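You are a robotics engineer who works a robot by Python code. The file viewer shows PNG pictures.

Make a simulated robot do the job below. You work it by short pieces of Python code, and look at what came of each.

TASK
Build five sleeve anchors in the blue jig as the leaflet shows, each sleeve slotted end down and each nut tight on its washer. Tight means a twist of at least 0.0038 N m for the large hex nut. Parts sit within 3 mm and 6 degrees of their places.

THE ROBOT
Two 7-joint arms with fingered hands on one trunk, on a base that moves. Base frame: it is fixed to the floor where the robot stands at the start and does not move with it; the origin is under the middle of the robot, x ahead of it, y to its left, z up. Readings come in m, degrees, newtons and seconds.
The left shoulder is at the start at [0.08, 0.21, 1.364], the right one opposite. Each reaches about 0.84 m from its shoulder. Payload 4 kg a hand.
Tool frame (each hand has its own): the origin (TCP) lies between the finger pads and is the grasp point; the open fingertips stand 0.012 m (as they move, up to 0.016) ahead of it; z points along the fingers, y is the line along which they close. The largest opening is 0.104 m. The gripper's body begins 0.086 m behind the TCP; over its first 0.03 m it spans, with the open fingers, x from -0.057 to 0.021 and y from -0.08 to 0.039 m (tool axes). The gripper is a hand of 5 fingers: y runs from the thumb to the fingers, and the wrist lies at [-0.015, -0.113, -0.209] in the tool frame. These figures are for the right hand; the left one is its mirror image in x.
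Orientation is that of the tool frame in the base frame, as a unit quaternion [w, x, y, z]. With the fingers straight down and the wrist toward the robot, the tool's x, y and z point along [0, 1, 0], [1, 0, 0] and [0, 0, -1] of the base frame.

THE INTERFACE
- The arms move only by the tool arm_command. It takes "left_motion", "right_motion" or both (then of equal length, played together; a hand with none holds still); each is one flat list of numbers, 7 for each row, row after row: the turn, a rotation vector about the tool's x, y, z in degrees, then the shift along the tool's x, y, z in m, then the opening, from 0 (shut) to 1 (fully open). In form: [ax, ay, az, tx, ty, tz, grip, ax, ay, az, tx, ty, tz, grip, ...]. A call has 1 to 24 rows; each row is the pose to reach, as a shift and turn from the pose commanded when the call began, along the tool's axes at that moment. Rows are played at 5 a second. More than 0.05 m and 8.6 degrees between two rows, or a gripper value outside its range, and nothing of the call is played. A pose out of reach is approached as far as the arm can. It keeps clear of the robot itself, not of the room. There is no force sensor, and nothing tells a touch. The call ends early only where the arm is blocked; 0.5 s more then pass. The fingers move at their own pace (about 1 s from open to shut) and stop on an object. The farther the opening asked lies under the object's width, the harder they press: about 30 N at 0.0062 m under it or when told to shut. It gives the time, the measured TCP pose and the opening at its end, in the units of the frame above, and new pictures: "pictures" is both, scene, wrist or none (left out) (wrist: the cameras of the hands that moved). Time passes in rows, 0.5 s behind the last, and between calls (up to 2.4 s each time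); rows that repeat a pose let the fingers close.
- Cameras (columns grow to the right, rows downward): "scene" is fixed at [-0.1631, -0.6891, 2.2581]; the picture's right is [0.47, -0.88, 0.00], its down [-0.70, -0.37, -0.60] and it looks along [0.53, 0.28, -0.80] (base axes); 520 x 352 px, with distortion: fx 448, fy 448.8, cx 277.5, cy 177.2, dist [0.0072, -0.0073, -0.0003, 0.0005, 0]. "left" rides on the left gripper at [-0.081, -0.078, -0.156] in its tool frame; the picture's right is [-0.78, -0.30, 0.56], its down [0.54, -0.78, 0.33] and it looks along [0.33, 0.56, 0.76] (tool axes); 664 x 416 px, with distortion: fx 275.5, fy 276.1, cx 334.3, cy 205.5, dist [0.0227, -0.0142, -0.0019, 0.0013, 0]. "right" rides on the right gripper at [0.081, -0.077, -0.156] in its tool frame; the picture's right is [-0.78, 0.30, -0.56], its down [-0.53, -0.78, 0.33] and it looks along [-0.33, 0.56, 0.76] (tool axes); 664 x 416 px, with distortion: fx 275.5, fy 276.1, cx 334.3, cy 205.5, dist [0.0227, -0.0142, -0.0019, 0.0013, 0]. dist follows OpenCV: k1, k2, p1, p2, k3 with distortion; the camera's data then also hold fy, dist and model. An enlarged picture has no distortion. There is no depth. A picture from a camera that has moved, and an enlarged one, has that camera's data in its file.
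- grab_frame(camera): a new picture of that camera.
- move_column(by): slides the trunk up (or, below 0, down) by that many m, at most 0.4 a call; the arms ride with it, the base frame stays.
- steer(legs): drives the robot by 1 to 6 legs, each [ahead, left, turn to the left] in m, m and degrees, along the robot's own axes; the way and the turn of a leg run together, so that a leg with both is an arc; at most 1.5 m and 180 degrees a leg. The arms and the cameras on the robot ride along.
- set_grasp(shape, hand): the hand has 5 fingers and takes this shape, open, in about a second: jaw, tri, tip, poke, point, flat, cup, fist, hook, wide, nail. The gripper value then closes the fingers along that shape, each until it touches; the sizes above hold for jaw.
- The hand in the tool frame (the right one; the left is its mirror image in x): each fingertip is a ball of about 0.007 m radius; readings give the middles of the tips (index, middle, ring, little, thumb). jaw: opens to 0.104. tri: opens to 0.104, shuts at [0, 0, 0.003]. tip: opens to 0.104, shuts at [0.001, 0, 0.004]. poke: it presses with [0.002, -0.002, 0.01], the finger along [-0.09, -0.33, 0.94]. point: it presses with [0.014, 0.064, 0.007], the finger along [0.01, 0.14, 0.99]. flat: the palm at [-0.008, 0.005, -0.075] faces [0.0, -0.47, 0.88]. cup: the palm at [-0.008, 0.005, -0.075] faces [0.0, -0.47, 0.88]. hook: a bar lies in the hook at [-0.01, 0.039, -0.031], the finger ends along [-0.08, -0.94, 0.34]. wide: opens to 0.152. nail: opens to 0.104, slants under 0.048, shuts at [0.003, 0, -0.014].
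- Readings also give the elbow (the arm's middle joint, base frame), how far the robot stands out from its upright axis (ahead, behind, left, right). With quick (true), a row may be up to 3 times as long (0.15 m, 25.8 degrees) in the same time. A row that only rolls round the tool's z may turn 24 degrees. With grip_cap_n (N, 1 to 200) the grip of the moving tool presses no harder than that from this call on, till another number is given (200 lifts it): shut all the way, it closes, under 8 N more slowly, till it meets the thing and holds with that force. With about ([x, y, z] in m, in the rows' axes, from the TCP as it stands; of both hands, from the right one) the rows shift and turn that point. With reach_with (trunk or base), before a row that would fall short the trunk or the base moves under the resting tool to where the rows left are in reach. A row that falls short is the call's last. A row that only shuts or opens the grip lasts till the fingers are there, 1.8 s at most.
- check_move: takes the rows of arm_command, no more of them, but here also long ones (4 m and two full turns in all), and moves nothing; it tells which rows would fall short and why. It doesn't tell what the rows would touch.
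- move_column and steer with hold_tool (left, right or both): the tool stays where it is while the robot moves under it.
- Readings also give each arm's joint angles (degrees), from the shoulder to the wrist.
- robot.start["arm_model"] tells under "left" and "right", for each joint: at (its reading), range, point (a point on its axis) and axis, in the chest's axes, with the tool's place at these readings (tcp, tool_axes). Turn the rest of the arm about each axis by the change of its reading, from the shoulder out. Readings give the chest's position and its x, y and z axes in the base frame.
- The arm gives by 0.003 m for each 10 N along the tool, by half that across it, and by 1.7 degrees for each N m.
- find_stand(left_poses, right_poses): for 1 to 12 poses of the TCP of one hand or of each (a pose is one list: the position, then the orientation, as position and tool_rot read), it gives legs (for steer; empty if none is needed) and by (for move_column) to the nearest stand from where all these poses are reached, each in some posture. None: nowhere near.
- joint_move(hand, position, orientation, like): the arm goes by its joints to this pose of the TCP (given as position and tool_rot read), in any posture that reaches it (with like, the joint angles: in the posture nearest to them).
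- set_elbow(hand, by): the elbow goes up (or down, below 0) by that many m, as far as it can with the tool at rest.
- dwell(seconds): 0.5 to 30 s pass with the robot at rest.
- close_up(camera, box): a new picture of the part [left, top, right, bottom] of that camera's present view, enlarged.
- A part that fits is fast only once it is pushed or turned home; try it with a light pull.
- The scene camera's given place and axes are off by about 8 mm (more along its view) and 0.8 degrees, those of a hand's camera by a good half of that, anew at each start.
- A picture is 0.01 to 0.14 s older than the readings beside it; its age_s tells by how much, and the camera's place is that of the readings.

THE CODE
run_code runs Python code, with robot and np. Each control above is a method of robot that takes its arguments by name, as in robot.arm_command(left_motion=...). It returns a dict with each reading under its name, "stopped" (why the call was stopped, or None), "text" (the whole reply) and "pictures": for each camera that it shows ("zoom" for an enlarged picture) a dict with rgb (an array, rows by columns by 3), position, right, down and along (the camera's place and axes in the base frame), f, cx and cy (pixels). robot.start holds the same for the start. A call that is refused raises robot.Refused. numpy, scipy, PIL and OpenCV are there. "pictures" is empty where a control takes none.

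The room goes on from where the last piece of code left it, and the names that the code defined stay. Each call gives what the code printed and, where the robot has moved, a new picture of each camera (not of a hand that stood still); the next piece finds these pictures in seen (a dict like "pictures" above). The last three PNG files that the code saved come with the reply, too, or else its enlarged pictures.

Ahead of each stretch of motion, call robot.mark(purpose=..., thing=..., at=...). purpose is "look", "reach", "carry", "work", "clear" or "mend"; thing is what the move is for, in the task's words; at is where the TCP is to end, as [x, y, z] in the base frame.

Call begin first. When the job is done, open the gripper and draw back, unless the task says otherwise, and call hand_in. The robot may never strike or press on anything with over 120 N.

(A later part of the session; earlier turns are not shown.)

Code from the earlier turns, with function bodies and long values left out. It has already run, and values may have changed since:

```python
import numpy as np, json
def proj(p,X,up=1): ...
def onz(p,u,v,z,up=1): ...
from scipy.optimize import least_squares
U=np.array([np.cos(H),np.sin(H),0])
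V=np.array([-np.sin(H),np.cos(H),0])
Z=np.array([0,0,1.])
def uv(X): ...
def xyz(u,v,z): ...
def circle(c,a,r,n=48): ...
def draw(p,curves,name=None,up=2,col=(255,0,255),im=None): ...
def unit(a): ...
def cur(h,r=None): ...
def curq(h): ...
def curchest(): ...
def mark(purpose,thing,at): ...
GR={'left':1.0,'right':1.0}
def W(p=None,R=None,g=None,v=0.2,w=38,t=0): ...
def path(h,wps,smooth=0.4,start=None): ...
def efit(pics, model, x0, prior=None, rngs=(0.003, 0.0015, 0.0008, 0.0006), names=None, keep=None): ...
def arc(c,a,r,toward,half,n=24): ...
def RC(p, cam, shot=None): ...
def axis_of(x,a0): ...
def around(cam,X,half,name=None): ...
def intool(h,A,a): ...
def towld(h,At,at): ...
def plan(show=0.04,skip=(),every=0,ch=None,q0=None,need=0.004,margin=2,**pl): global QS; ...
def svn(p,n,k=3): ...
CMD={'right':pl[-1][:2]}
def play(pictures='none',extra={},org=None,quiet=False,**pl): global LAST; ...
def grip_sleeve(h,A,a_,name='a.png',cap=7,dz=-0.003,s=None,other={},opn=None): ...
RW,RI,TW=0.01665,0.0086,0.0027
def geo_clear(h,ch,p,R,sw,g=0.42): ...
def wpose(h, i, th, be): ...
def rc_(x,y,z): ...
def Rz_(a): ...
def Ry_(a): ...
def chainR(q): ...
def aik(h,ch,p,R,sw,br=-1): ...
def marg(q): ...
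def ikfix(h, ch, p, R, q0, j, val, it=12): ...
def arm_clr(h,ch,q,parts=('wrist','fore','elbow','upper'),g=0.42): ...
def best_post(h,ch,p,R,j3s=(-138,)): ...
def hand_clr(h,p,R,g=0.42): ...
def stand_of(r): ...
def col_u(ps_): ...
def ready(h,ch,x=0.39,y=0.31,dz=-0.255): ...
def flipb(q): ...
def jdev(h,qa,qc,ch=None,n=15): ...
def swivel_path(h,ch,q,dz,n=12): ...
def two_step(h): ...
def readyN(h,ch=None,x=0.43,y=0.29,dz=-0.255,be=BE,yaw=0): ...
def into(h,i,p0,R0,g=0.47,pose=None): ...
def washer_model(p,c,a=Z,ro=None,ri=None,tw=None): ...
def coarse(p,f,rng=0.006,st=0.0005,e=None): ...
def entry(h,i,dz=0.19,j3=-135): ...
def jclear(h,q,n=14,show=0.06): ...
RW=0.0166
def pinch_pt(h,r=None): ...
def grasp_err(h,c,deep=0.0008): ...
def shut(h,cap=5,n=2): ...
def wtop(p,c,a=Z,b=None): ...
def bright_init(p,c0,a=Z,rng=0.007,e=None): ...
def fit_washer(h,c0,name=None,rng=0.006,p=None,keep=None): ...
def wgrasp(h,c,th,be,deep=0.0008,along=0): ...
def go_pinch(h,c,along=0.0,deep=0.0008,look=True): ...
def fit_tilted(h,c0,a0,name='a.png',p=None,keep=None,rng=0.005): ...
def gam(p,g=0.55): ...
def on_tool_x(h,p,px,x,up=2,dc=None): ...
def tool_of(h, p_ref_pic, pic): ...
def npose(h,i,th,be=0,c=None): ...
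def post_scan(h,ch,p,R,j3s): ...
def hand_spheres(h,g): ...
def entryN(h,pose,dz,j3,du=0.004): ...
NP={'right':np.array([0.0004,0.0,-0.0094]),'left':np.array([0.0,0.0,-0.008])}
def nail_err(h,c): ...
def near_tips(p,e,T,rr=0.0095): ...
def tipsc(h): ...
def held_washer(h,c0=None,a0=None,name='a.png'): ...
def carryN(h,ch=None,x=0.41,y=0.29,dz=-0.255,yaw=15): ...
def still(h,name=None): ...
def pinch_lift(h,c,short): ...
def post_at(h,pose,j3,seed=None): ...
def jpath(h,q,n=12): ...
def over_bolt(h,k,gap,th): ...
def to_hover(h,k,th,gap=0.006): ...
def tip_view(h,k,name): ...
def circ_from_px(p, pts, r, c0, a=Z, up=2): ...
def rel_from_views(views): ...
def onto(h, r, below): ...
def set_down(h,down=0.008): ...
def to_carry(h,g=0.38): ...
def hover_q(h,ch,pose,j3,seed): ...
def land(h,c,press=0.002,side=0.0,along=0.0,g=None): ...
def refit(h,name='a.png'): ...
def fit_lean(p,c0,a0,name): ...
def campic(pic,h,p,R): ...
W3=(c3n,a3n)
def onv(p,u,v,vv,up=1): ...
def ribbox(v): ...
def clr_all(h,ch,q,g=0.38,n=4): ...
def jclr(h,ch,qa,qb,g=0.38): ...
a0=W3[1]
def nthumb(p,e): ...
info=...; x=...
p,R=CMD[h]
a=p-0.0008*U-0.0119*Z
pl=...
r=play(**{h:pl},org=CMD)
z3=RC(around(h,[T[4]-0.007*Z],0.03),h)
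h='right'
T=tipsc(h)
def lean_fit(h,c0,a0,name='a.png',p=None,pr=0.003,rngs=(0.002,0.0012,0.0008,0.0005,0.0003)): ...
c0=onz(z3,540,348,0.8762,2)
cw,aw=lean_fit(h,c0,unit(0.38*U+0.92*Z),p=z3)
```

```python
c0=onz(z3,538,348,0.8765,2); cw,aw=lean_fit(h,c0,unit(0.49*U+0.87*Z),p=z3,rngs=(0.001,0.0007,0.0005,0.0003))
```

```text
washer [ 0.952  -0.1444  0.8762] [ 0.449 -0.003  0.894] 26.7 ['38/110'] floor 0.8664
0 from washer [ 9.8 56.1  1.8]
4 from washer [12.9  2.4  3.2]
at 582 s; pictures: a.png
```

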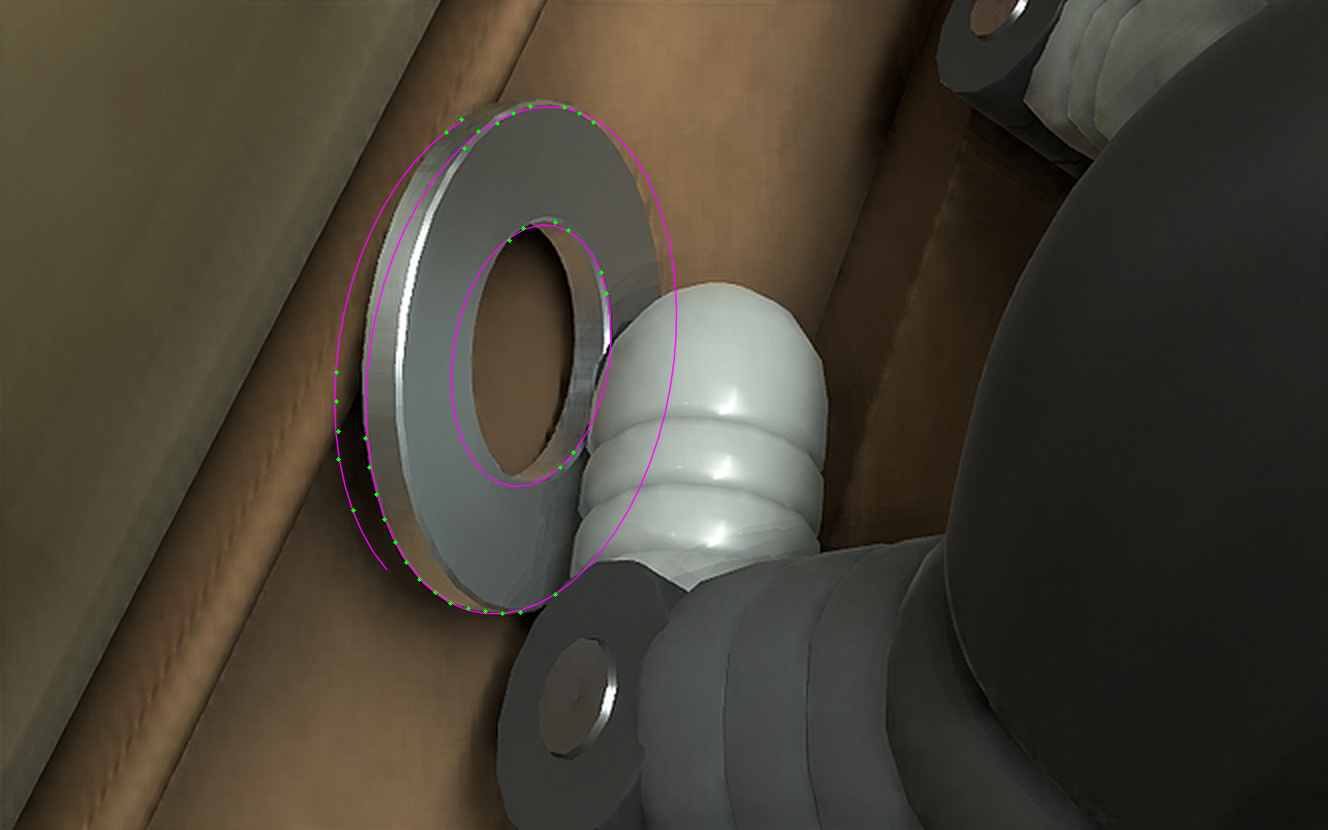

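```python
def fit_pts(p,outer,inner,c0,a0):
    def res(x):
        c=c0+x[:3]; a=axis_of(x[3:5]*20,a0); out=[]
        for pts,r_ in ((outer,RW),(inner,RI)):
            q=proj(p,circle(c,a,r_,720),2)
            out+=[np.linalg.norm(q-np.array(t),axis=1).min() for t in pts]
        return np.array(out)
    s=least_squares(res,np.zeros(5),x_scale=0.001,diff_step=None); c=c0+s.x[:3]; a=axis_of(s.x[3:5]*20,a0); print(uv(c).round(4),uv(a).round(3),np.degrees(np.arccos(a[2])).round(1),s.fun.round(1)); return c,a
c_,a_=fit_pts(z3,[(545,103),(490,120),(436,190),(401,300),(397,400),(418,510),(470,595),(510,610),(600,125),(640,190),(658,260)],[(545,219),(500,245),(472,350),(480,440),(520,480),(585,445),(608,340),(590,250)],cw,unit(0.57*U+0.82*Z))
cw,aw=lean_fit(h,c_,a_,p=z3,rngs=(0.0004,0.0003))
```

```text
[ 0.9523 -0.144   0.8767] [0.489 0.104 0.866] 30.0 [2.1 1.  1.1 1.4 1.2 2.7 0.6 0.6 0.6 0.5 1.5 0.4 2.5 1.8 3.7 0.3 2.5 0.5 0.9]
washer [ 0.9522 -0.1442  0.877 ] [0.488 0.111 0.866] 30.0 ['65/110'] floor 0.8663
0 from washer [ 9.7 55.9  1.1]
4 from washer [12.7  2.2  2.4]
at 582 s; pictures: a.png
```

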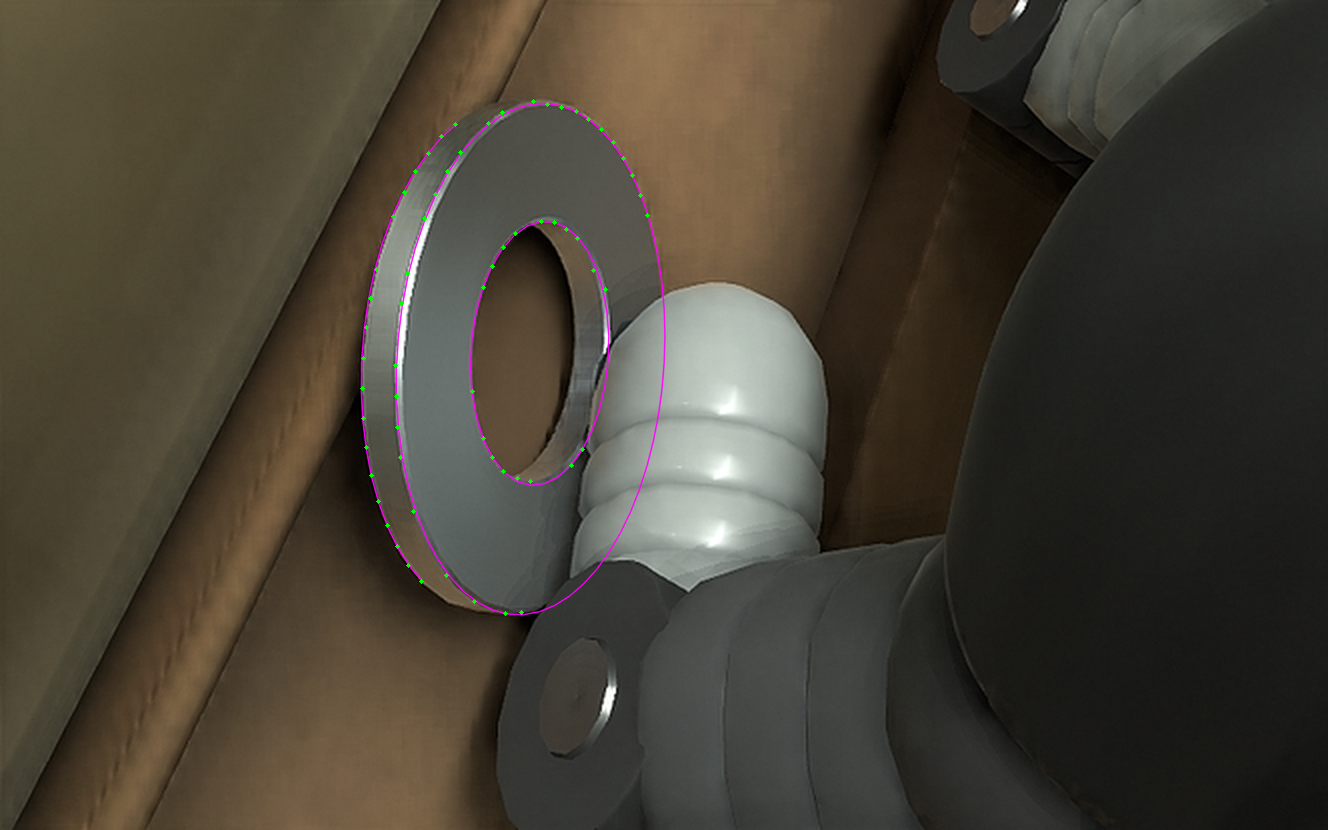

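```python
h='right'; p,R=CMD[h]; pc_,Rc_=cur(h)
tgt=xyz(0.9522,-0.1440,0.8757)-0.5*TW*unit(0.436*U+0.9*Z)   # mid-thickness centre
d=tgt+0.012*Z-(pc_+Rc_@NP[h]); print((uv(d)*1000).round(1))
pl=path(h,[W(p+0.012*Z,v=0.025),W(p+d*[0.3,0.3,1]+0.003*Z,v=0.04),W(p+d,v=0.05)],start=(p,R,GR[h]),smooth=0.3)
if plan(**{h:pl},need=0.008,skip=('table',)):
    mark('mend','washer',pl[-1][0]); r=play(**{h:pl},org=CMD); print(r['right_fingertips'],clr_all(h,curchest(),curq(h)))
    cw,aw=lean_fit(h,xyz(0.9522,-0.1440,0.8757),unit(0.436*U+0.9*Z))
```

```text
[-11.5 -28.6  16. ]
right 8 rows; end q [  58.   51. -113.   63.  104.  -36.  -72.] miss 0.0 limit margin 34.0 (j3 row 7) max step 2.0
clearance: [('right wrist wall', 24, 2), ('right hand rib1', 24, 0), ('right fore card1', 25, 0), ('right fore card2', 33, 7), ('right hand card1', 34, 7), ('right fore wall', 36, 1)]
8 rows: every row is in reach
right at [ 0.9512 -0.1435  0.8754] off mm [-0.7  1.  -1.1] raw off [-1.3  1.8 -0.5] deg 0.12 w 0.0369 q [59.1, 51.5, -114.2, 64.3, 104.1, -35.3, -71.9] elbow [ 0.838 -0.475  1.244]
[[0.0018, 0.0266, -0.0141], [-0.0087, -0.004, -0.0473], [-0.0253, -0.0068, -0.0549], [-0.0362, -0.0075, -0.0621], [0.001, -0.0273, -0.0135]] [(23, 'hand', 'rib1'), (31, 'hand', 'card1'), (33, 'fore', 'card1'), (33, 'fore', 'card2')]
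washer [ 0.9505 -0.1452  0.8776] [ 0.449 -0.003  0.894] 26.7 ['82/110'] floor 0.8678
0 from washer [-1.4 28.6 15.3]
4 from washer [  2.2 -25.1  14.6]
at 584 s; pictures: scene, right, a.png
```

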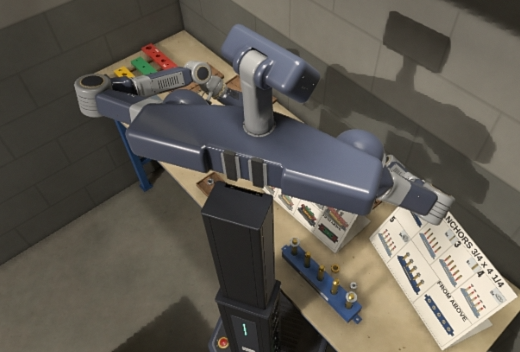

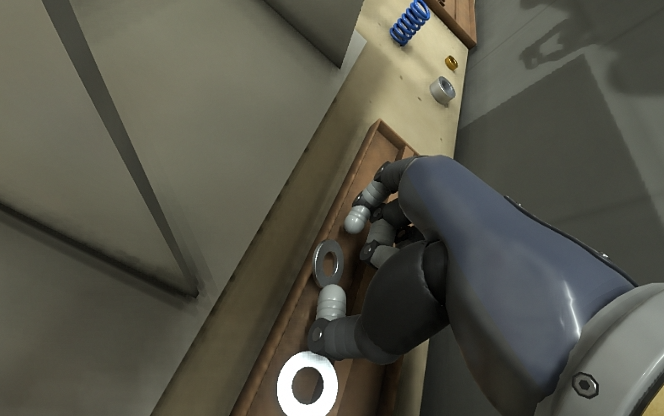

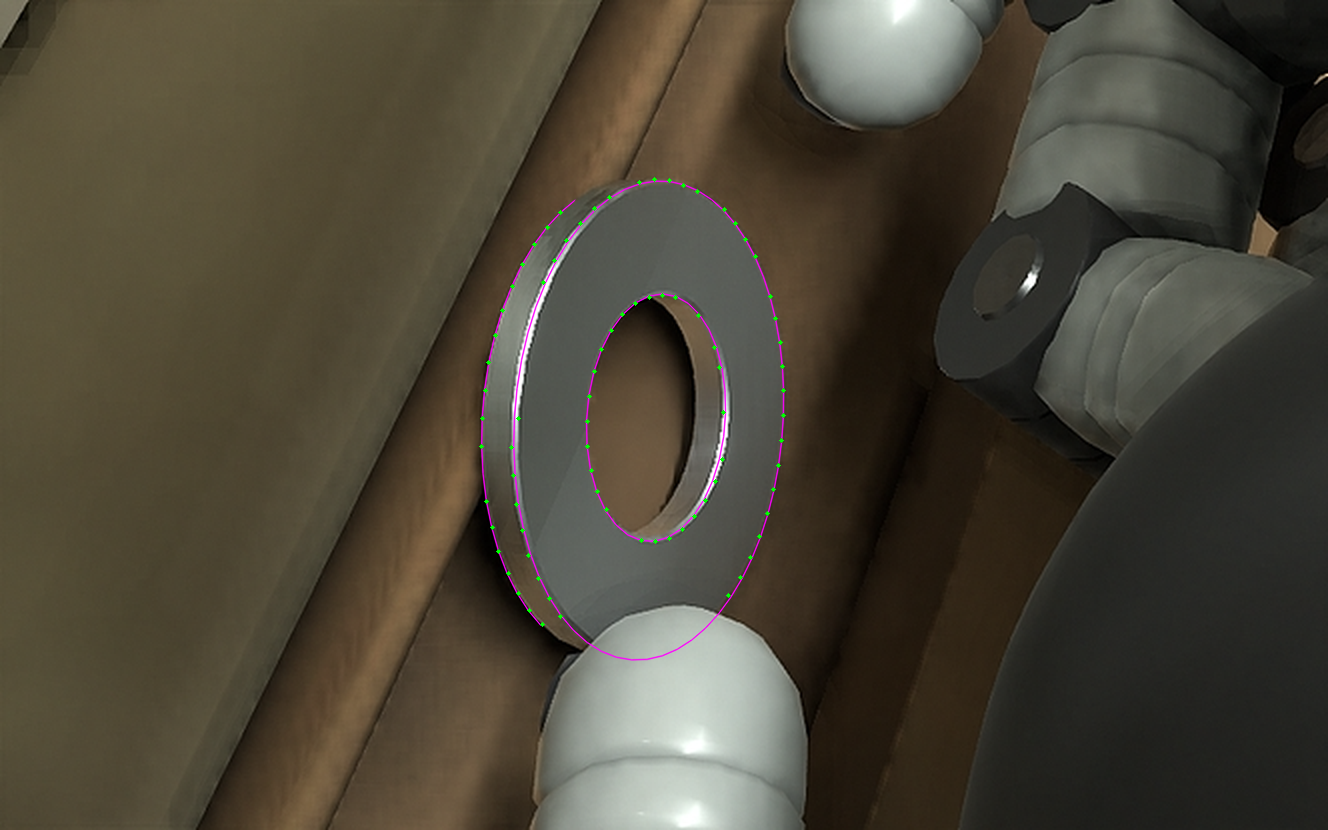

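```python
h='right'; p,R=CMD[h]; pc_,Rc_=cur(h); mid=cw-0.5*TW*aw
d=mid-(pc_+Rc_@np.array([0.0008,-0.0003,-0.0106])); print((uv(d)*1000).round(1))
pl=path(h,[W(p+d*[1,1,0.5],v=0.02),W(p+d,v=0.015)],start=(p,R,GR[h]),smooth=0.2)
mark('reach','washer',pl[-1][0]); r=play(**{h:pl},org=CMD); print(r['right_fingertips'],clr_all(h,curchest(),curq(h)))
cw,aw=lean_fit(h,cw,aw,rngs=(0.0012,0.0008,0.0005,0.0003)); print('mid in tool',(intool(h,cw-0.5*TW*aw,aw)[0]*1000).round(1))
```

```text
[-0.9 -1.3 -9.6]
right at [ 0.9508 -0.1447  0.8669] off mm [-0.2  1.1  0. ] raw off [ 0.6  0.6 -0.8] deg 0.13 w 0.0369 q [58.8, 49.9, -113.4, 62.3, 104.3, -35.6, -73.9] elbow [ 0.833 -0.471  1.24 ]
[[0.0018, 0.0266, -0.0141], [-0.0087, -0.004, -0.0473], [-0.0253, -0.0068, -0.0549], [-0.0362, -0.0075, -0.0621], [0.001, -0.0273, -0.0135]] [(21, 'hand', 'rib1'), (29, 'fore', 'card1'), (30, 'fore', 'card2'), (35, 'hand', 'card1')]
washer [ 0.9512 -0.1444  0.8775] [ 0.45  -0.011  0.893] 26.7 ['82/110'] floor 0.8677
0 from washer [-2.5 26.7  6.8]
4 from washer [  1.1 -27.1   6.1]
mid in tool [ 0.5  0.3 -9.4]
at 586 s; pictures: scene, right, a.png
```

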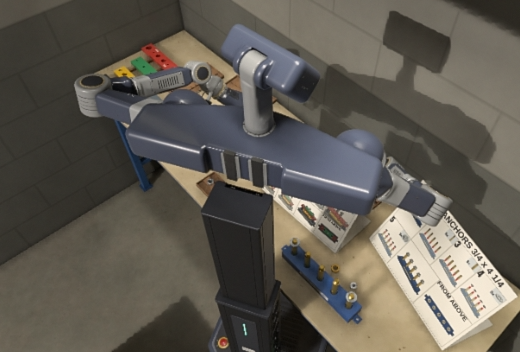

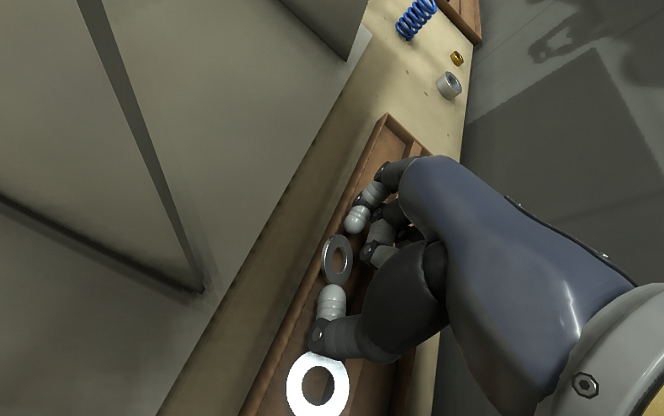

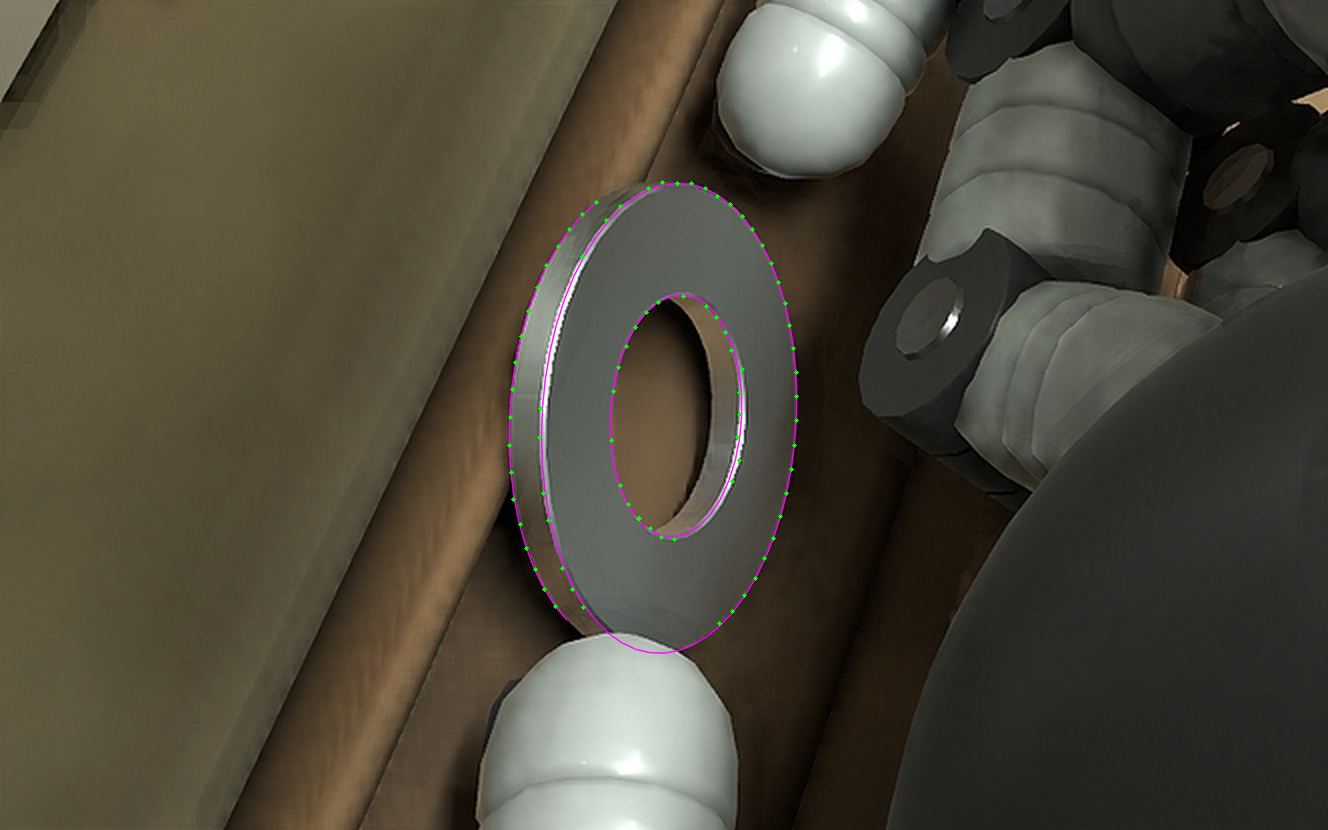

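```python
h='right'; p,R=CMD[h]; p=p-0.0014*Z
r=play(**{h:[(p,R,GR[h])]*2+[(p,R,0.0)]*2},org=CMD,extra=dict(grip_cap_n=5)); print(r['right_fingertips'])
svn(RC(around(h,[cw],0.03),h),'b.png',2)
cw,aw=lean_fit(h,cw,aw,rngs=(0.0016,0.0012,0.0008,0.0005,0.0003)); print('mid in tool',(intool(h,cw-0.5*TW*aw,aw)[0]*1000).round(1))
```

```text
right at [ 0.9515 -0.146   0.8647] off mm [ 0.6 -0.2 -0.8] raw off [ 1.   1.3 -1.2] deg 0.18 w 0.0267 q [58.7, 49.7, -113.3, 61.9, 104.4, -35.6, -74.2] elbow [ 0.837 -0.469  1.238]
[[0.0019, 0.0217, -0.0127], [-0.0093, -0.0036, -0.0537], [-0.0242, -0.0072, -0.0599], [-0.0355, -0.0076, -0.0667], [0.002, -0.0225, -0.0155]]
washer [ 0.9513 -0.1471  0.8775] [0.455 0.012 0.89 ] 27.1 ['57/110'] floor 0.8675
0 from washer [-1.7 23.1  3.3]
4 from washer [  0.5 -21.    5.9]
mid in tool [  1.3  -1.  -11.6]
at 587 s; pictures: scene, right, b.png, a.png
```

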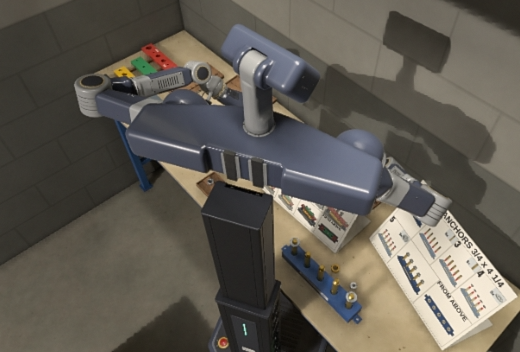

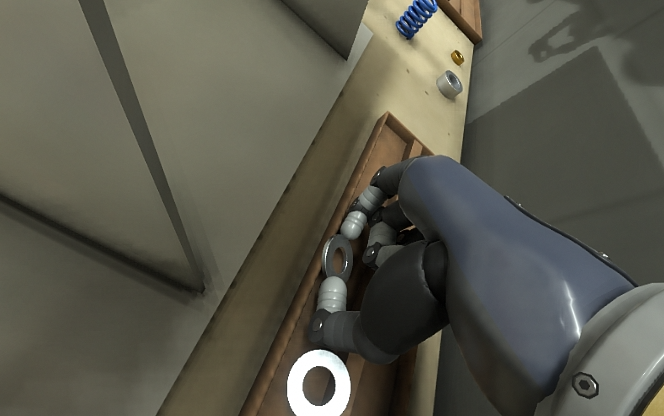

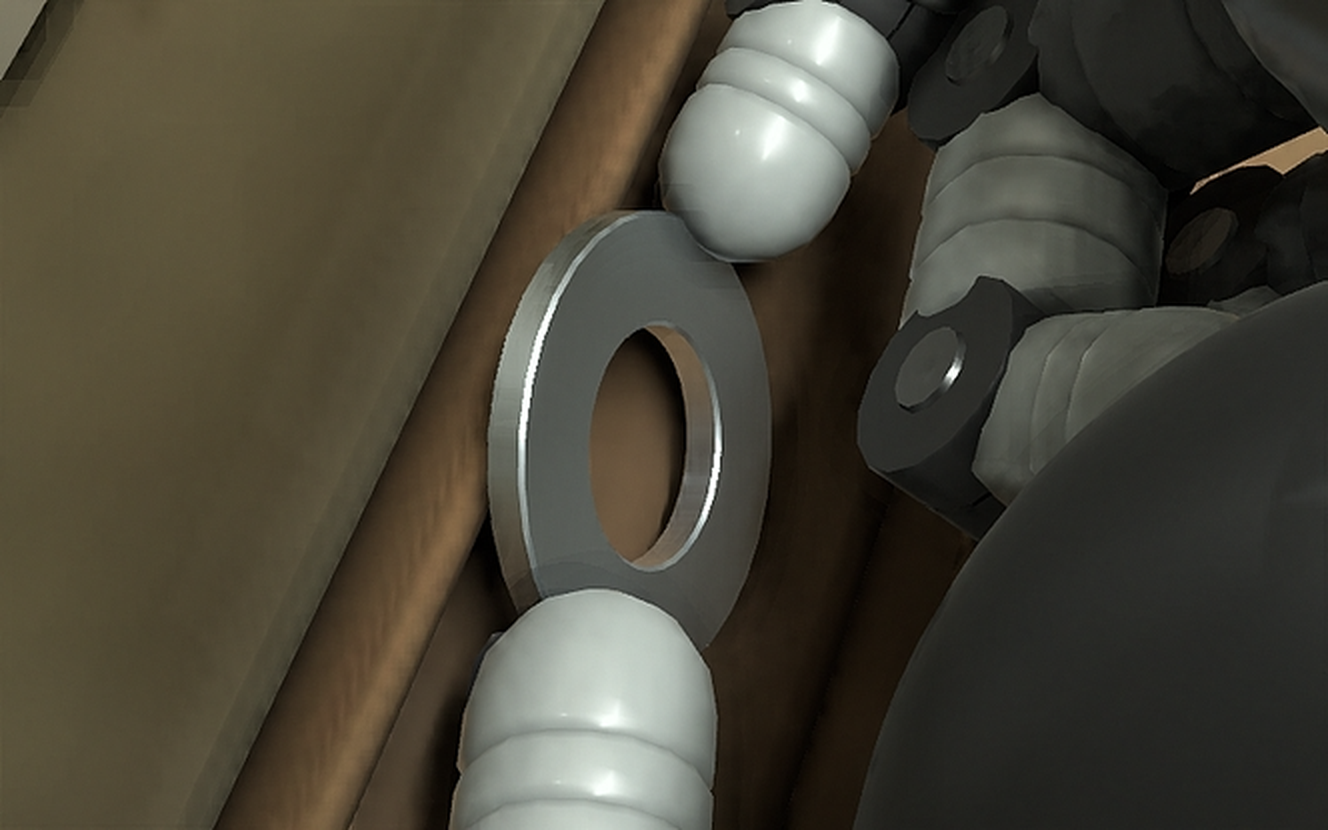

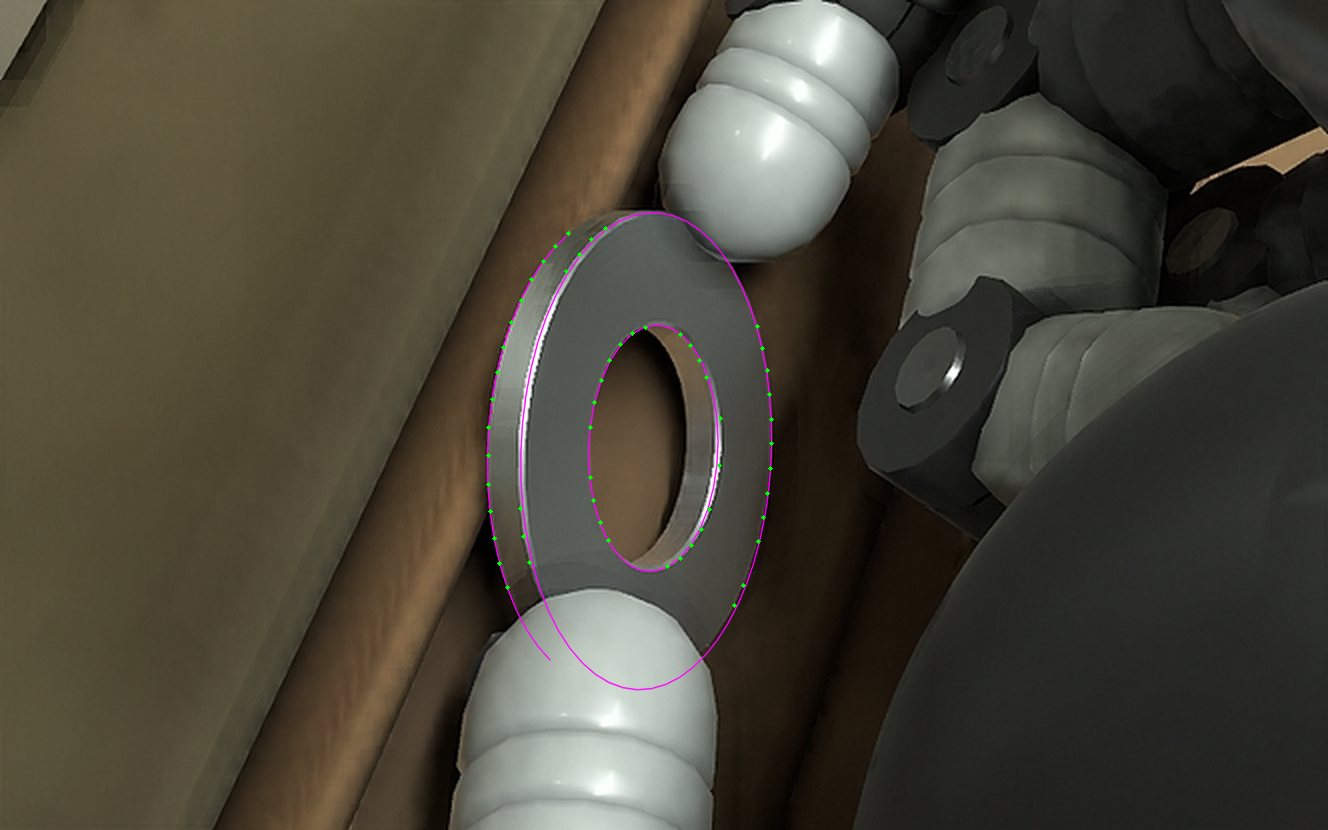

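```python
h='right'; p,R=CMD[h]
pl=path(h,[W(p+0.004*U+0.001*Z,v=0.012),W(p+0.009*U+0.0005*Z,v=0.015)],start=(p,R,0.0),smooth=0.2)
mark('mend','washer',pl[-1][0]); r=play(**{h:pl},org=CMD); print(r['right_fingertips'])
c0=cw+0.009*U+0.0005*Z; zz=RC(around(h,[c0],0.03),h); svn(zz,'b.png',2)
cw,aw=lean_fit(h,c0,aw,p=zz,rngs=(0.0016,0.0012,0.0008,0.0005,0.0003)); print('mid in tool',(intool(h,cw-0.5*TW*aw,aw)[0]*1000).round(1))
```

```text
right at [ 0.9597 -0.1463  0.8658] off mm [-0.3 -0.5 -0.2] raw off [ 0.2 -0.9 -0.5] deg 0.19 w 0.0264 q [57.8, 49.6, -111.5, 60.1, 105.2, -37.0, -75.7] elbow [ 0.834 -0.464  1.235]
[[0.0019, 0.0217, -0.0127], [-0.0088, -0.0036, -0.0571], [-0.0251, -0.0065, -0.0634], [-0.0369, -0.0061, -0.0689], [0.002, -0.0225, -0.0155]]
washer [ 0.9593 -0.1475  0.8788] [0.435 0.019 0.9  ] 25.8 ['60/110'] floor 0.8691
0 from washer [-1.5 23.3  3.1]
4 from washer [  0.7 -20.8   5.8]
mid in tool [  1.5  -1.2 -11.7]
at 589 s; pictures: scene, right, b.png, a.png
```

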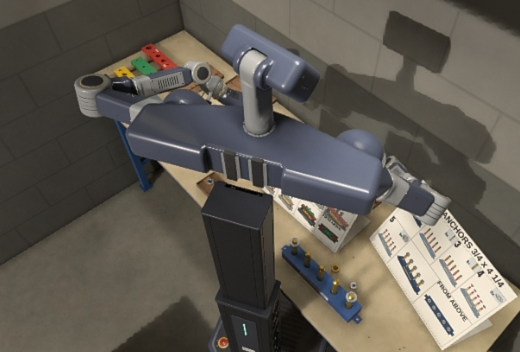

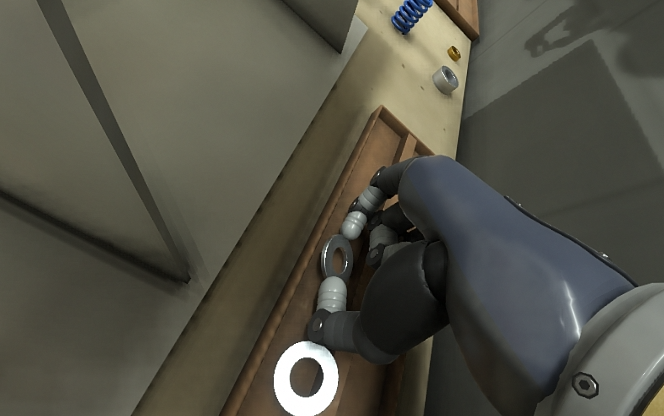

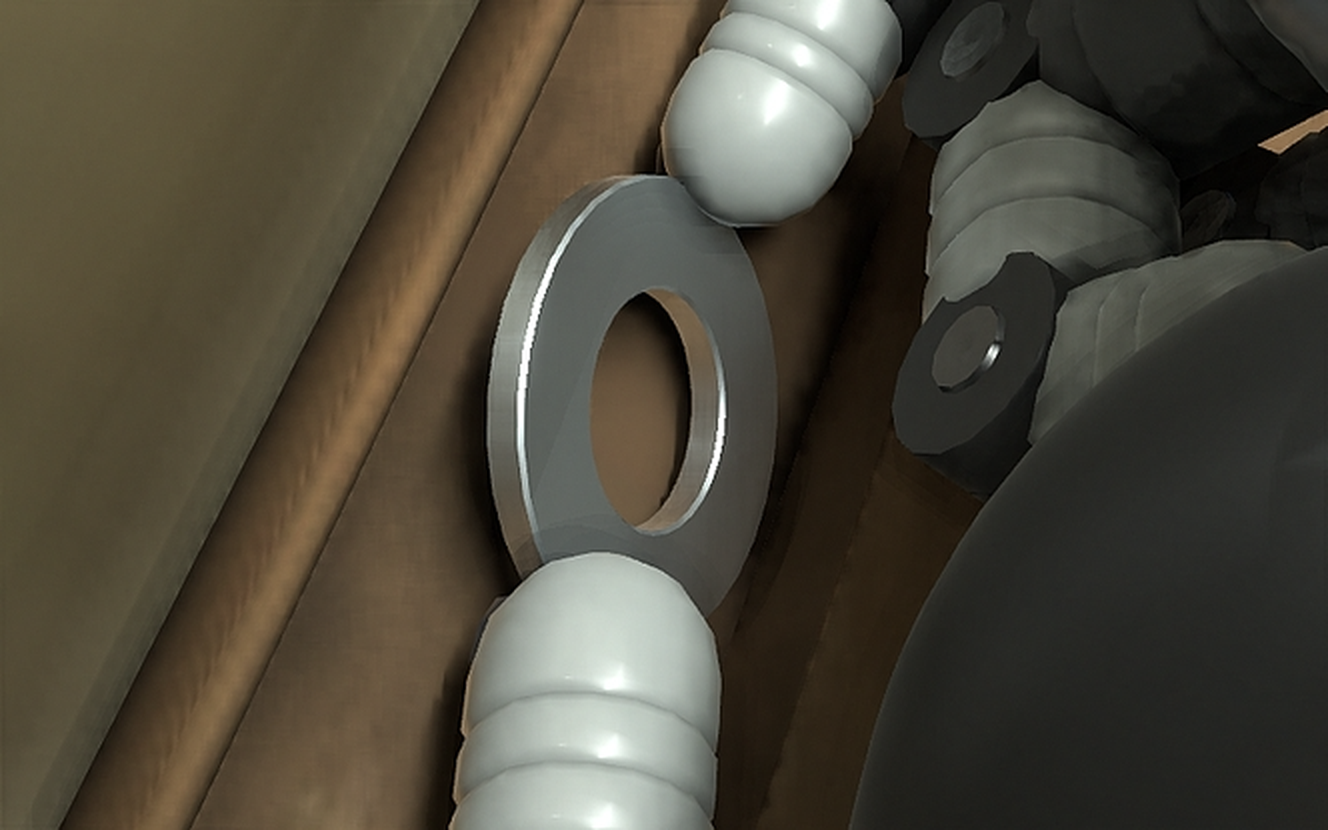

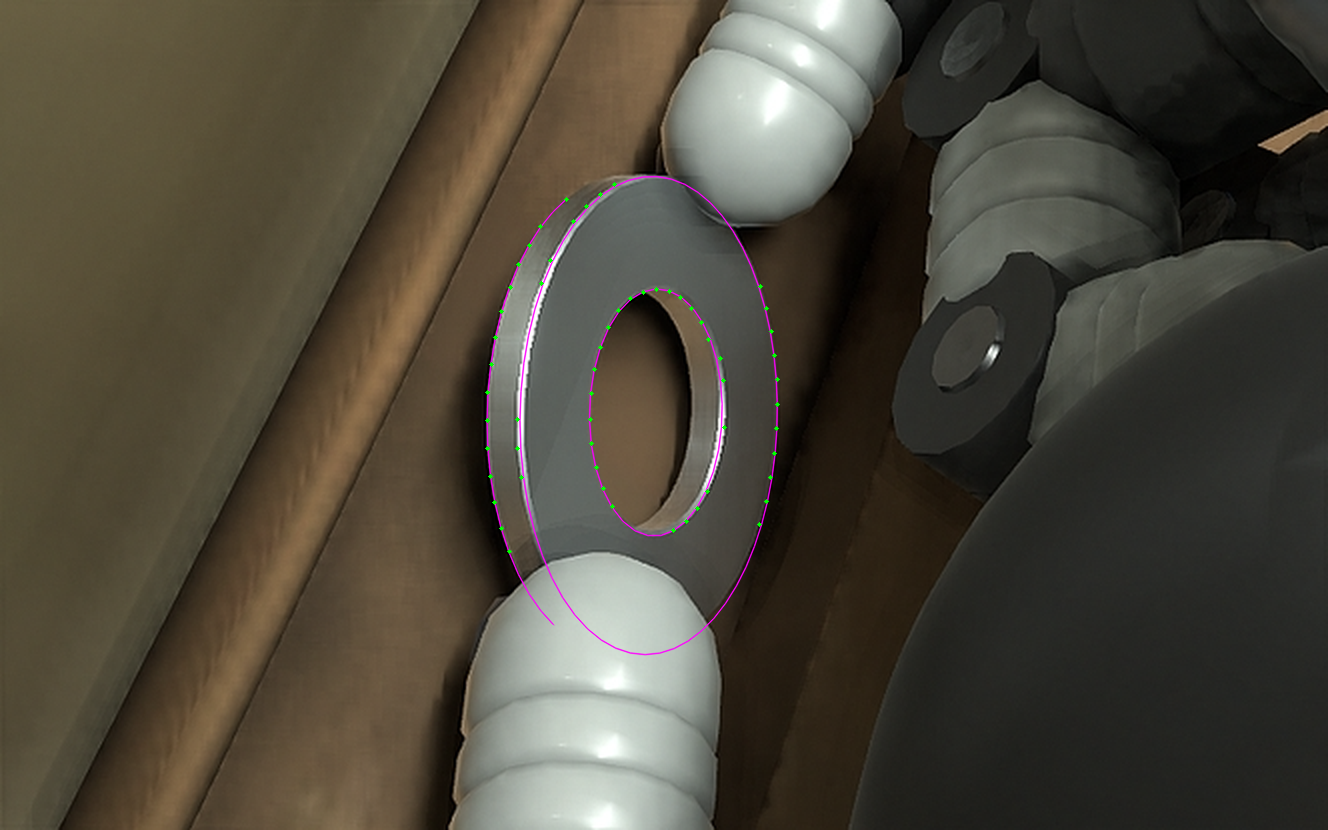

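```python
h='right'; p,R=CMD[h]
pl=path(h,[W(p-0.0095*Z+0.0005*U,v=0.012)],start=(p,R,0.0),smooth=0.2)
r=play(**{h:pl},org=CMD); print(r['right_fingertips'],clr_all(h,curchest(),curq(h)))
c0=towld(h,np.array([0.001,-0.001,-0.0128]),Z)[0]; zz=RC(around(h,[c0],0.03),h); svn(zz,'b.png',2)
cw,aw=lean_fit(h,c0,Z,p=zz); print('top in tool',(intool(h,cw,aw)[0]*1000).round(1))
```

```text
right at [ 0.9603 -0.1449  0.8568] off mm [-0.2  0.9  0.4] raw off [-0.6  0.3  0.9] deg 0.23 w 0.026 q [56.8, 48.3, -110.3, 57.7, 105.6, -37.3, -77.6] elbow [ 0.832 -0.459  1.228]
[[0.0021, 0.0198, -0.0124], [-0.0088, -0.0036, -0.0571], [-0.0251, -0.0065, -0.0634], [-0.0369, -0.0061, -0.0689], [0.0015, -0.0213, -0.0146]] [(26, 'fore', 'card2'), (26, 'hand', 'rib1'), (30, 'wrist', 'wall'), (32, 'fore', 'card1')]
washer [ 0.9597 -0.1447  0.8673] [-0.017 -0.012  1.   ] 1.2 ['60/110'] floor 0.8642
0 from washer [-1.5 20.   5.4]
4 from washer [  1.3 -21.    7.4]
top in tool [  0.9   0.2 -10.4]
at 590 s; pictures: scene, right, b.png, a.png
```

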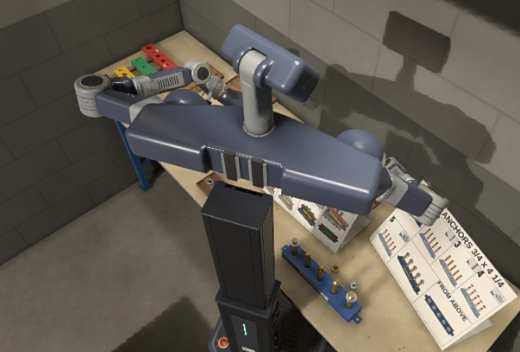

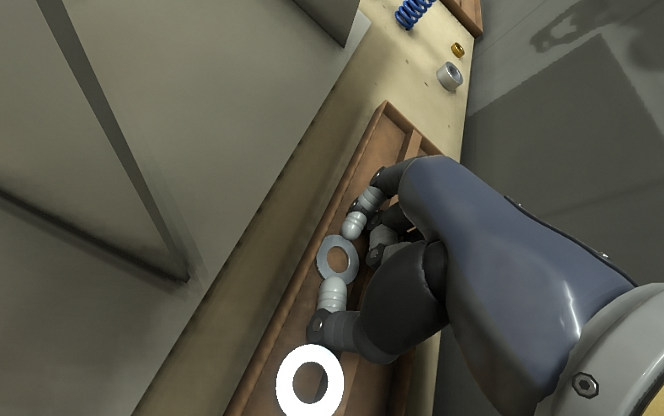

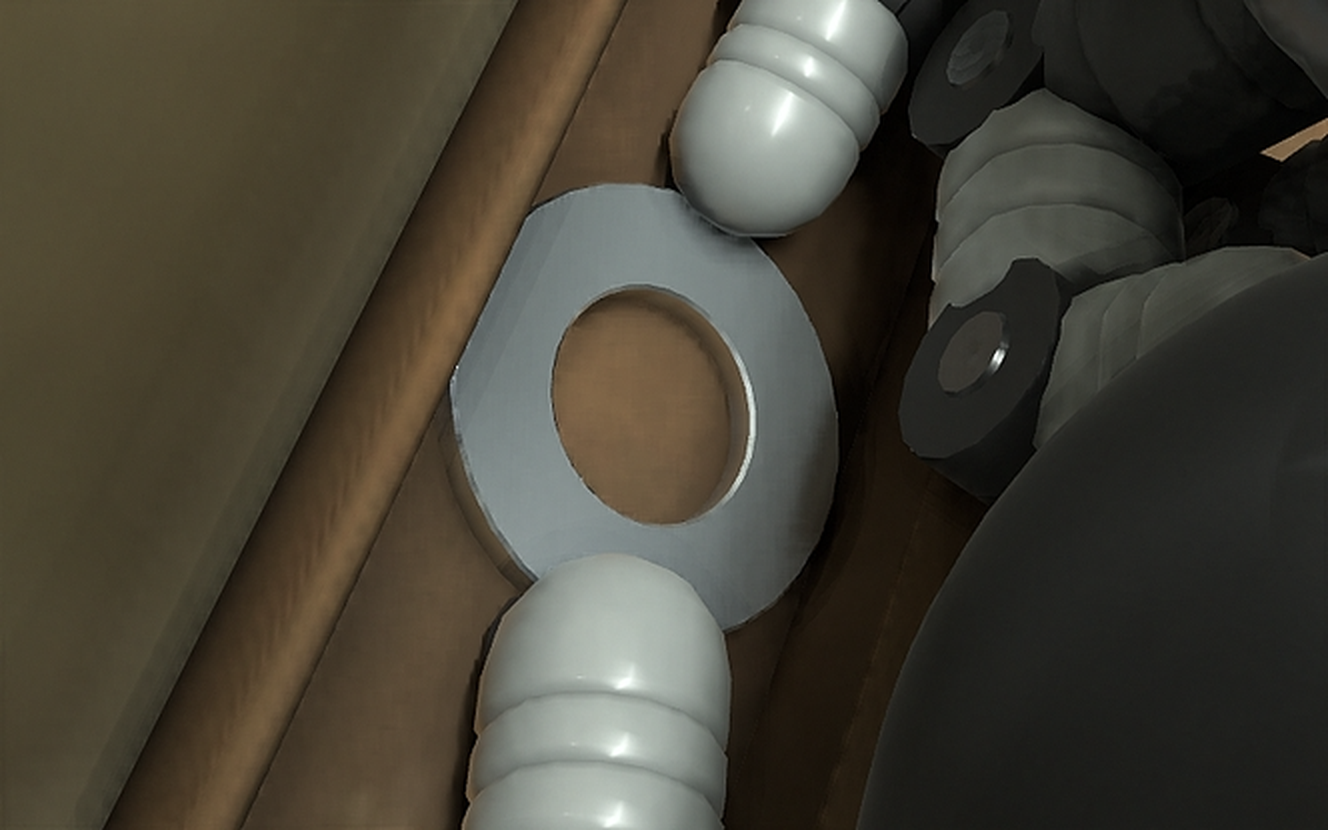

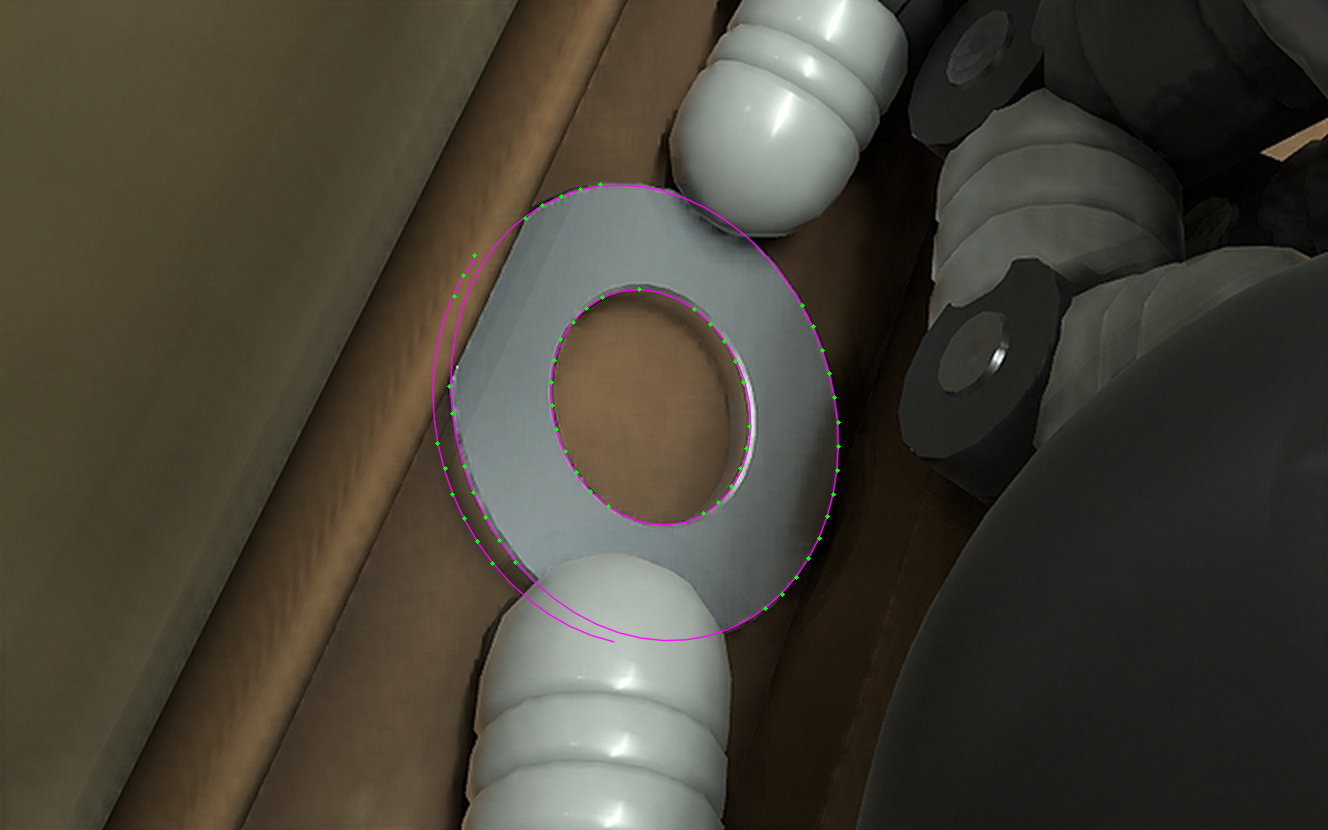

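```python
h='right'; p,R=CMD[h]
r=play(**{h:[(p,R,0.35)]*2},org=CMD); print(r['right_fingertips'])
c,_=fit_washer(h,cw,'b.png',rng=0.003,keep=lambda p,e,n,k:~near_tips(p,e,tipsc(h)))
c2,short=land(h,c,press=0.002); T=tipsc(h)
for j in (0,4): print(j,'from w3',(uv(T[j]-c2)*1000).round(1))
print(clr_all(h,curchest(),curq(h)))
```

```text
right at [ 0.9613 -0.1456  0.8562] off mm [ 0.9  0.2 -0.3] raw off [ 0.3 -0.8  0.9] deg 0.17 w 0.0371 q [56.8, 48.2, -110.2, 57.6, 105.7, -37.4, -77.8] elbow [ 0.833 -0.46   1.23 ]
[[0.0018, 0.0247, -0.0139], [-0.0088, -0.0036, -0.0571], [-0.0251, -0.0065, -0.0634], [-0.0369, -0.0061, -0.0689], [0.0005, -0.0276, -0.0152]]
washer at [ 0.9599 -0.1458  0.8691] ['65/90'] edge 0.17 dist 0.1805
to go: side 0.6 along -0.1 up 0.4 mm
right at [ 0.9607 -0.1452  0.8559] off mm [0.8 0.8 1. ] raw off [ 0.2 -0.3  2.1] deg 0.27 w 0.0363 q [56.9, 48.0, -110.2, 57.6, 105.7, -37.3, -77.9] elbow [ 0.832 -0.459  1.227]
[[0.0018, 0.0247, -0.0139], [-0.0094, -0.0035, -0.0478], [-0.0246, -0.0074, -0.0562], [-0.0355, -0.0083, -0.0632], [0.0011, -0.0257, -0.0149]]
washer at [ 0.9598 -0.1457  0.8687] ['67/90'] edge -0.06 dist 0.1807
to go: side 0.1 along -0.4 up 0.3 mm
short by 1.7 mm
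0 from w3 [-1.1 25.6  4.5]
4 from w3 [  2.2 -24.7   5.3]
[(25, 'hand', 'rib1'), (26, 'fore', 'card2'), (31, 'fore', 'card1'), (31, 'wrist', 'wall')]
at 592 s; pictures: scene, right, b.png, a.png
```

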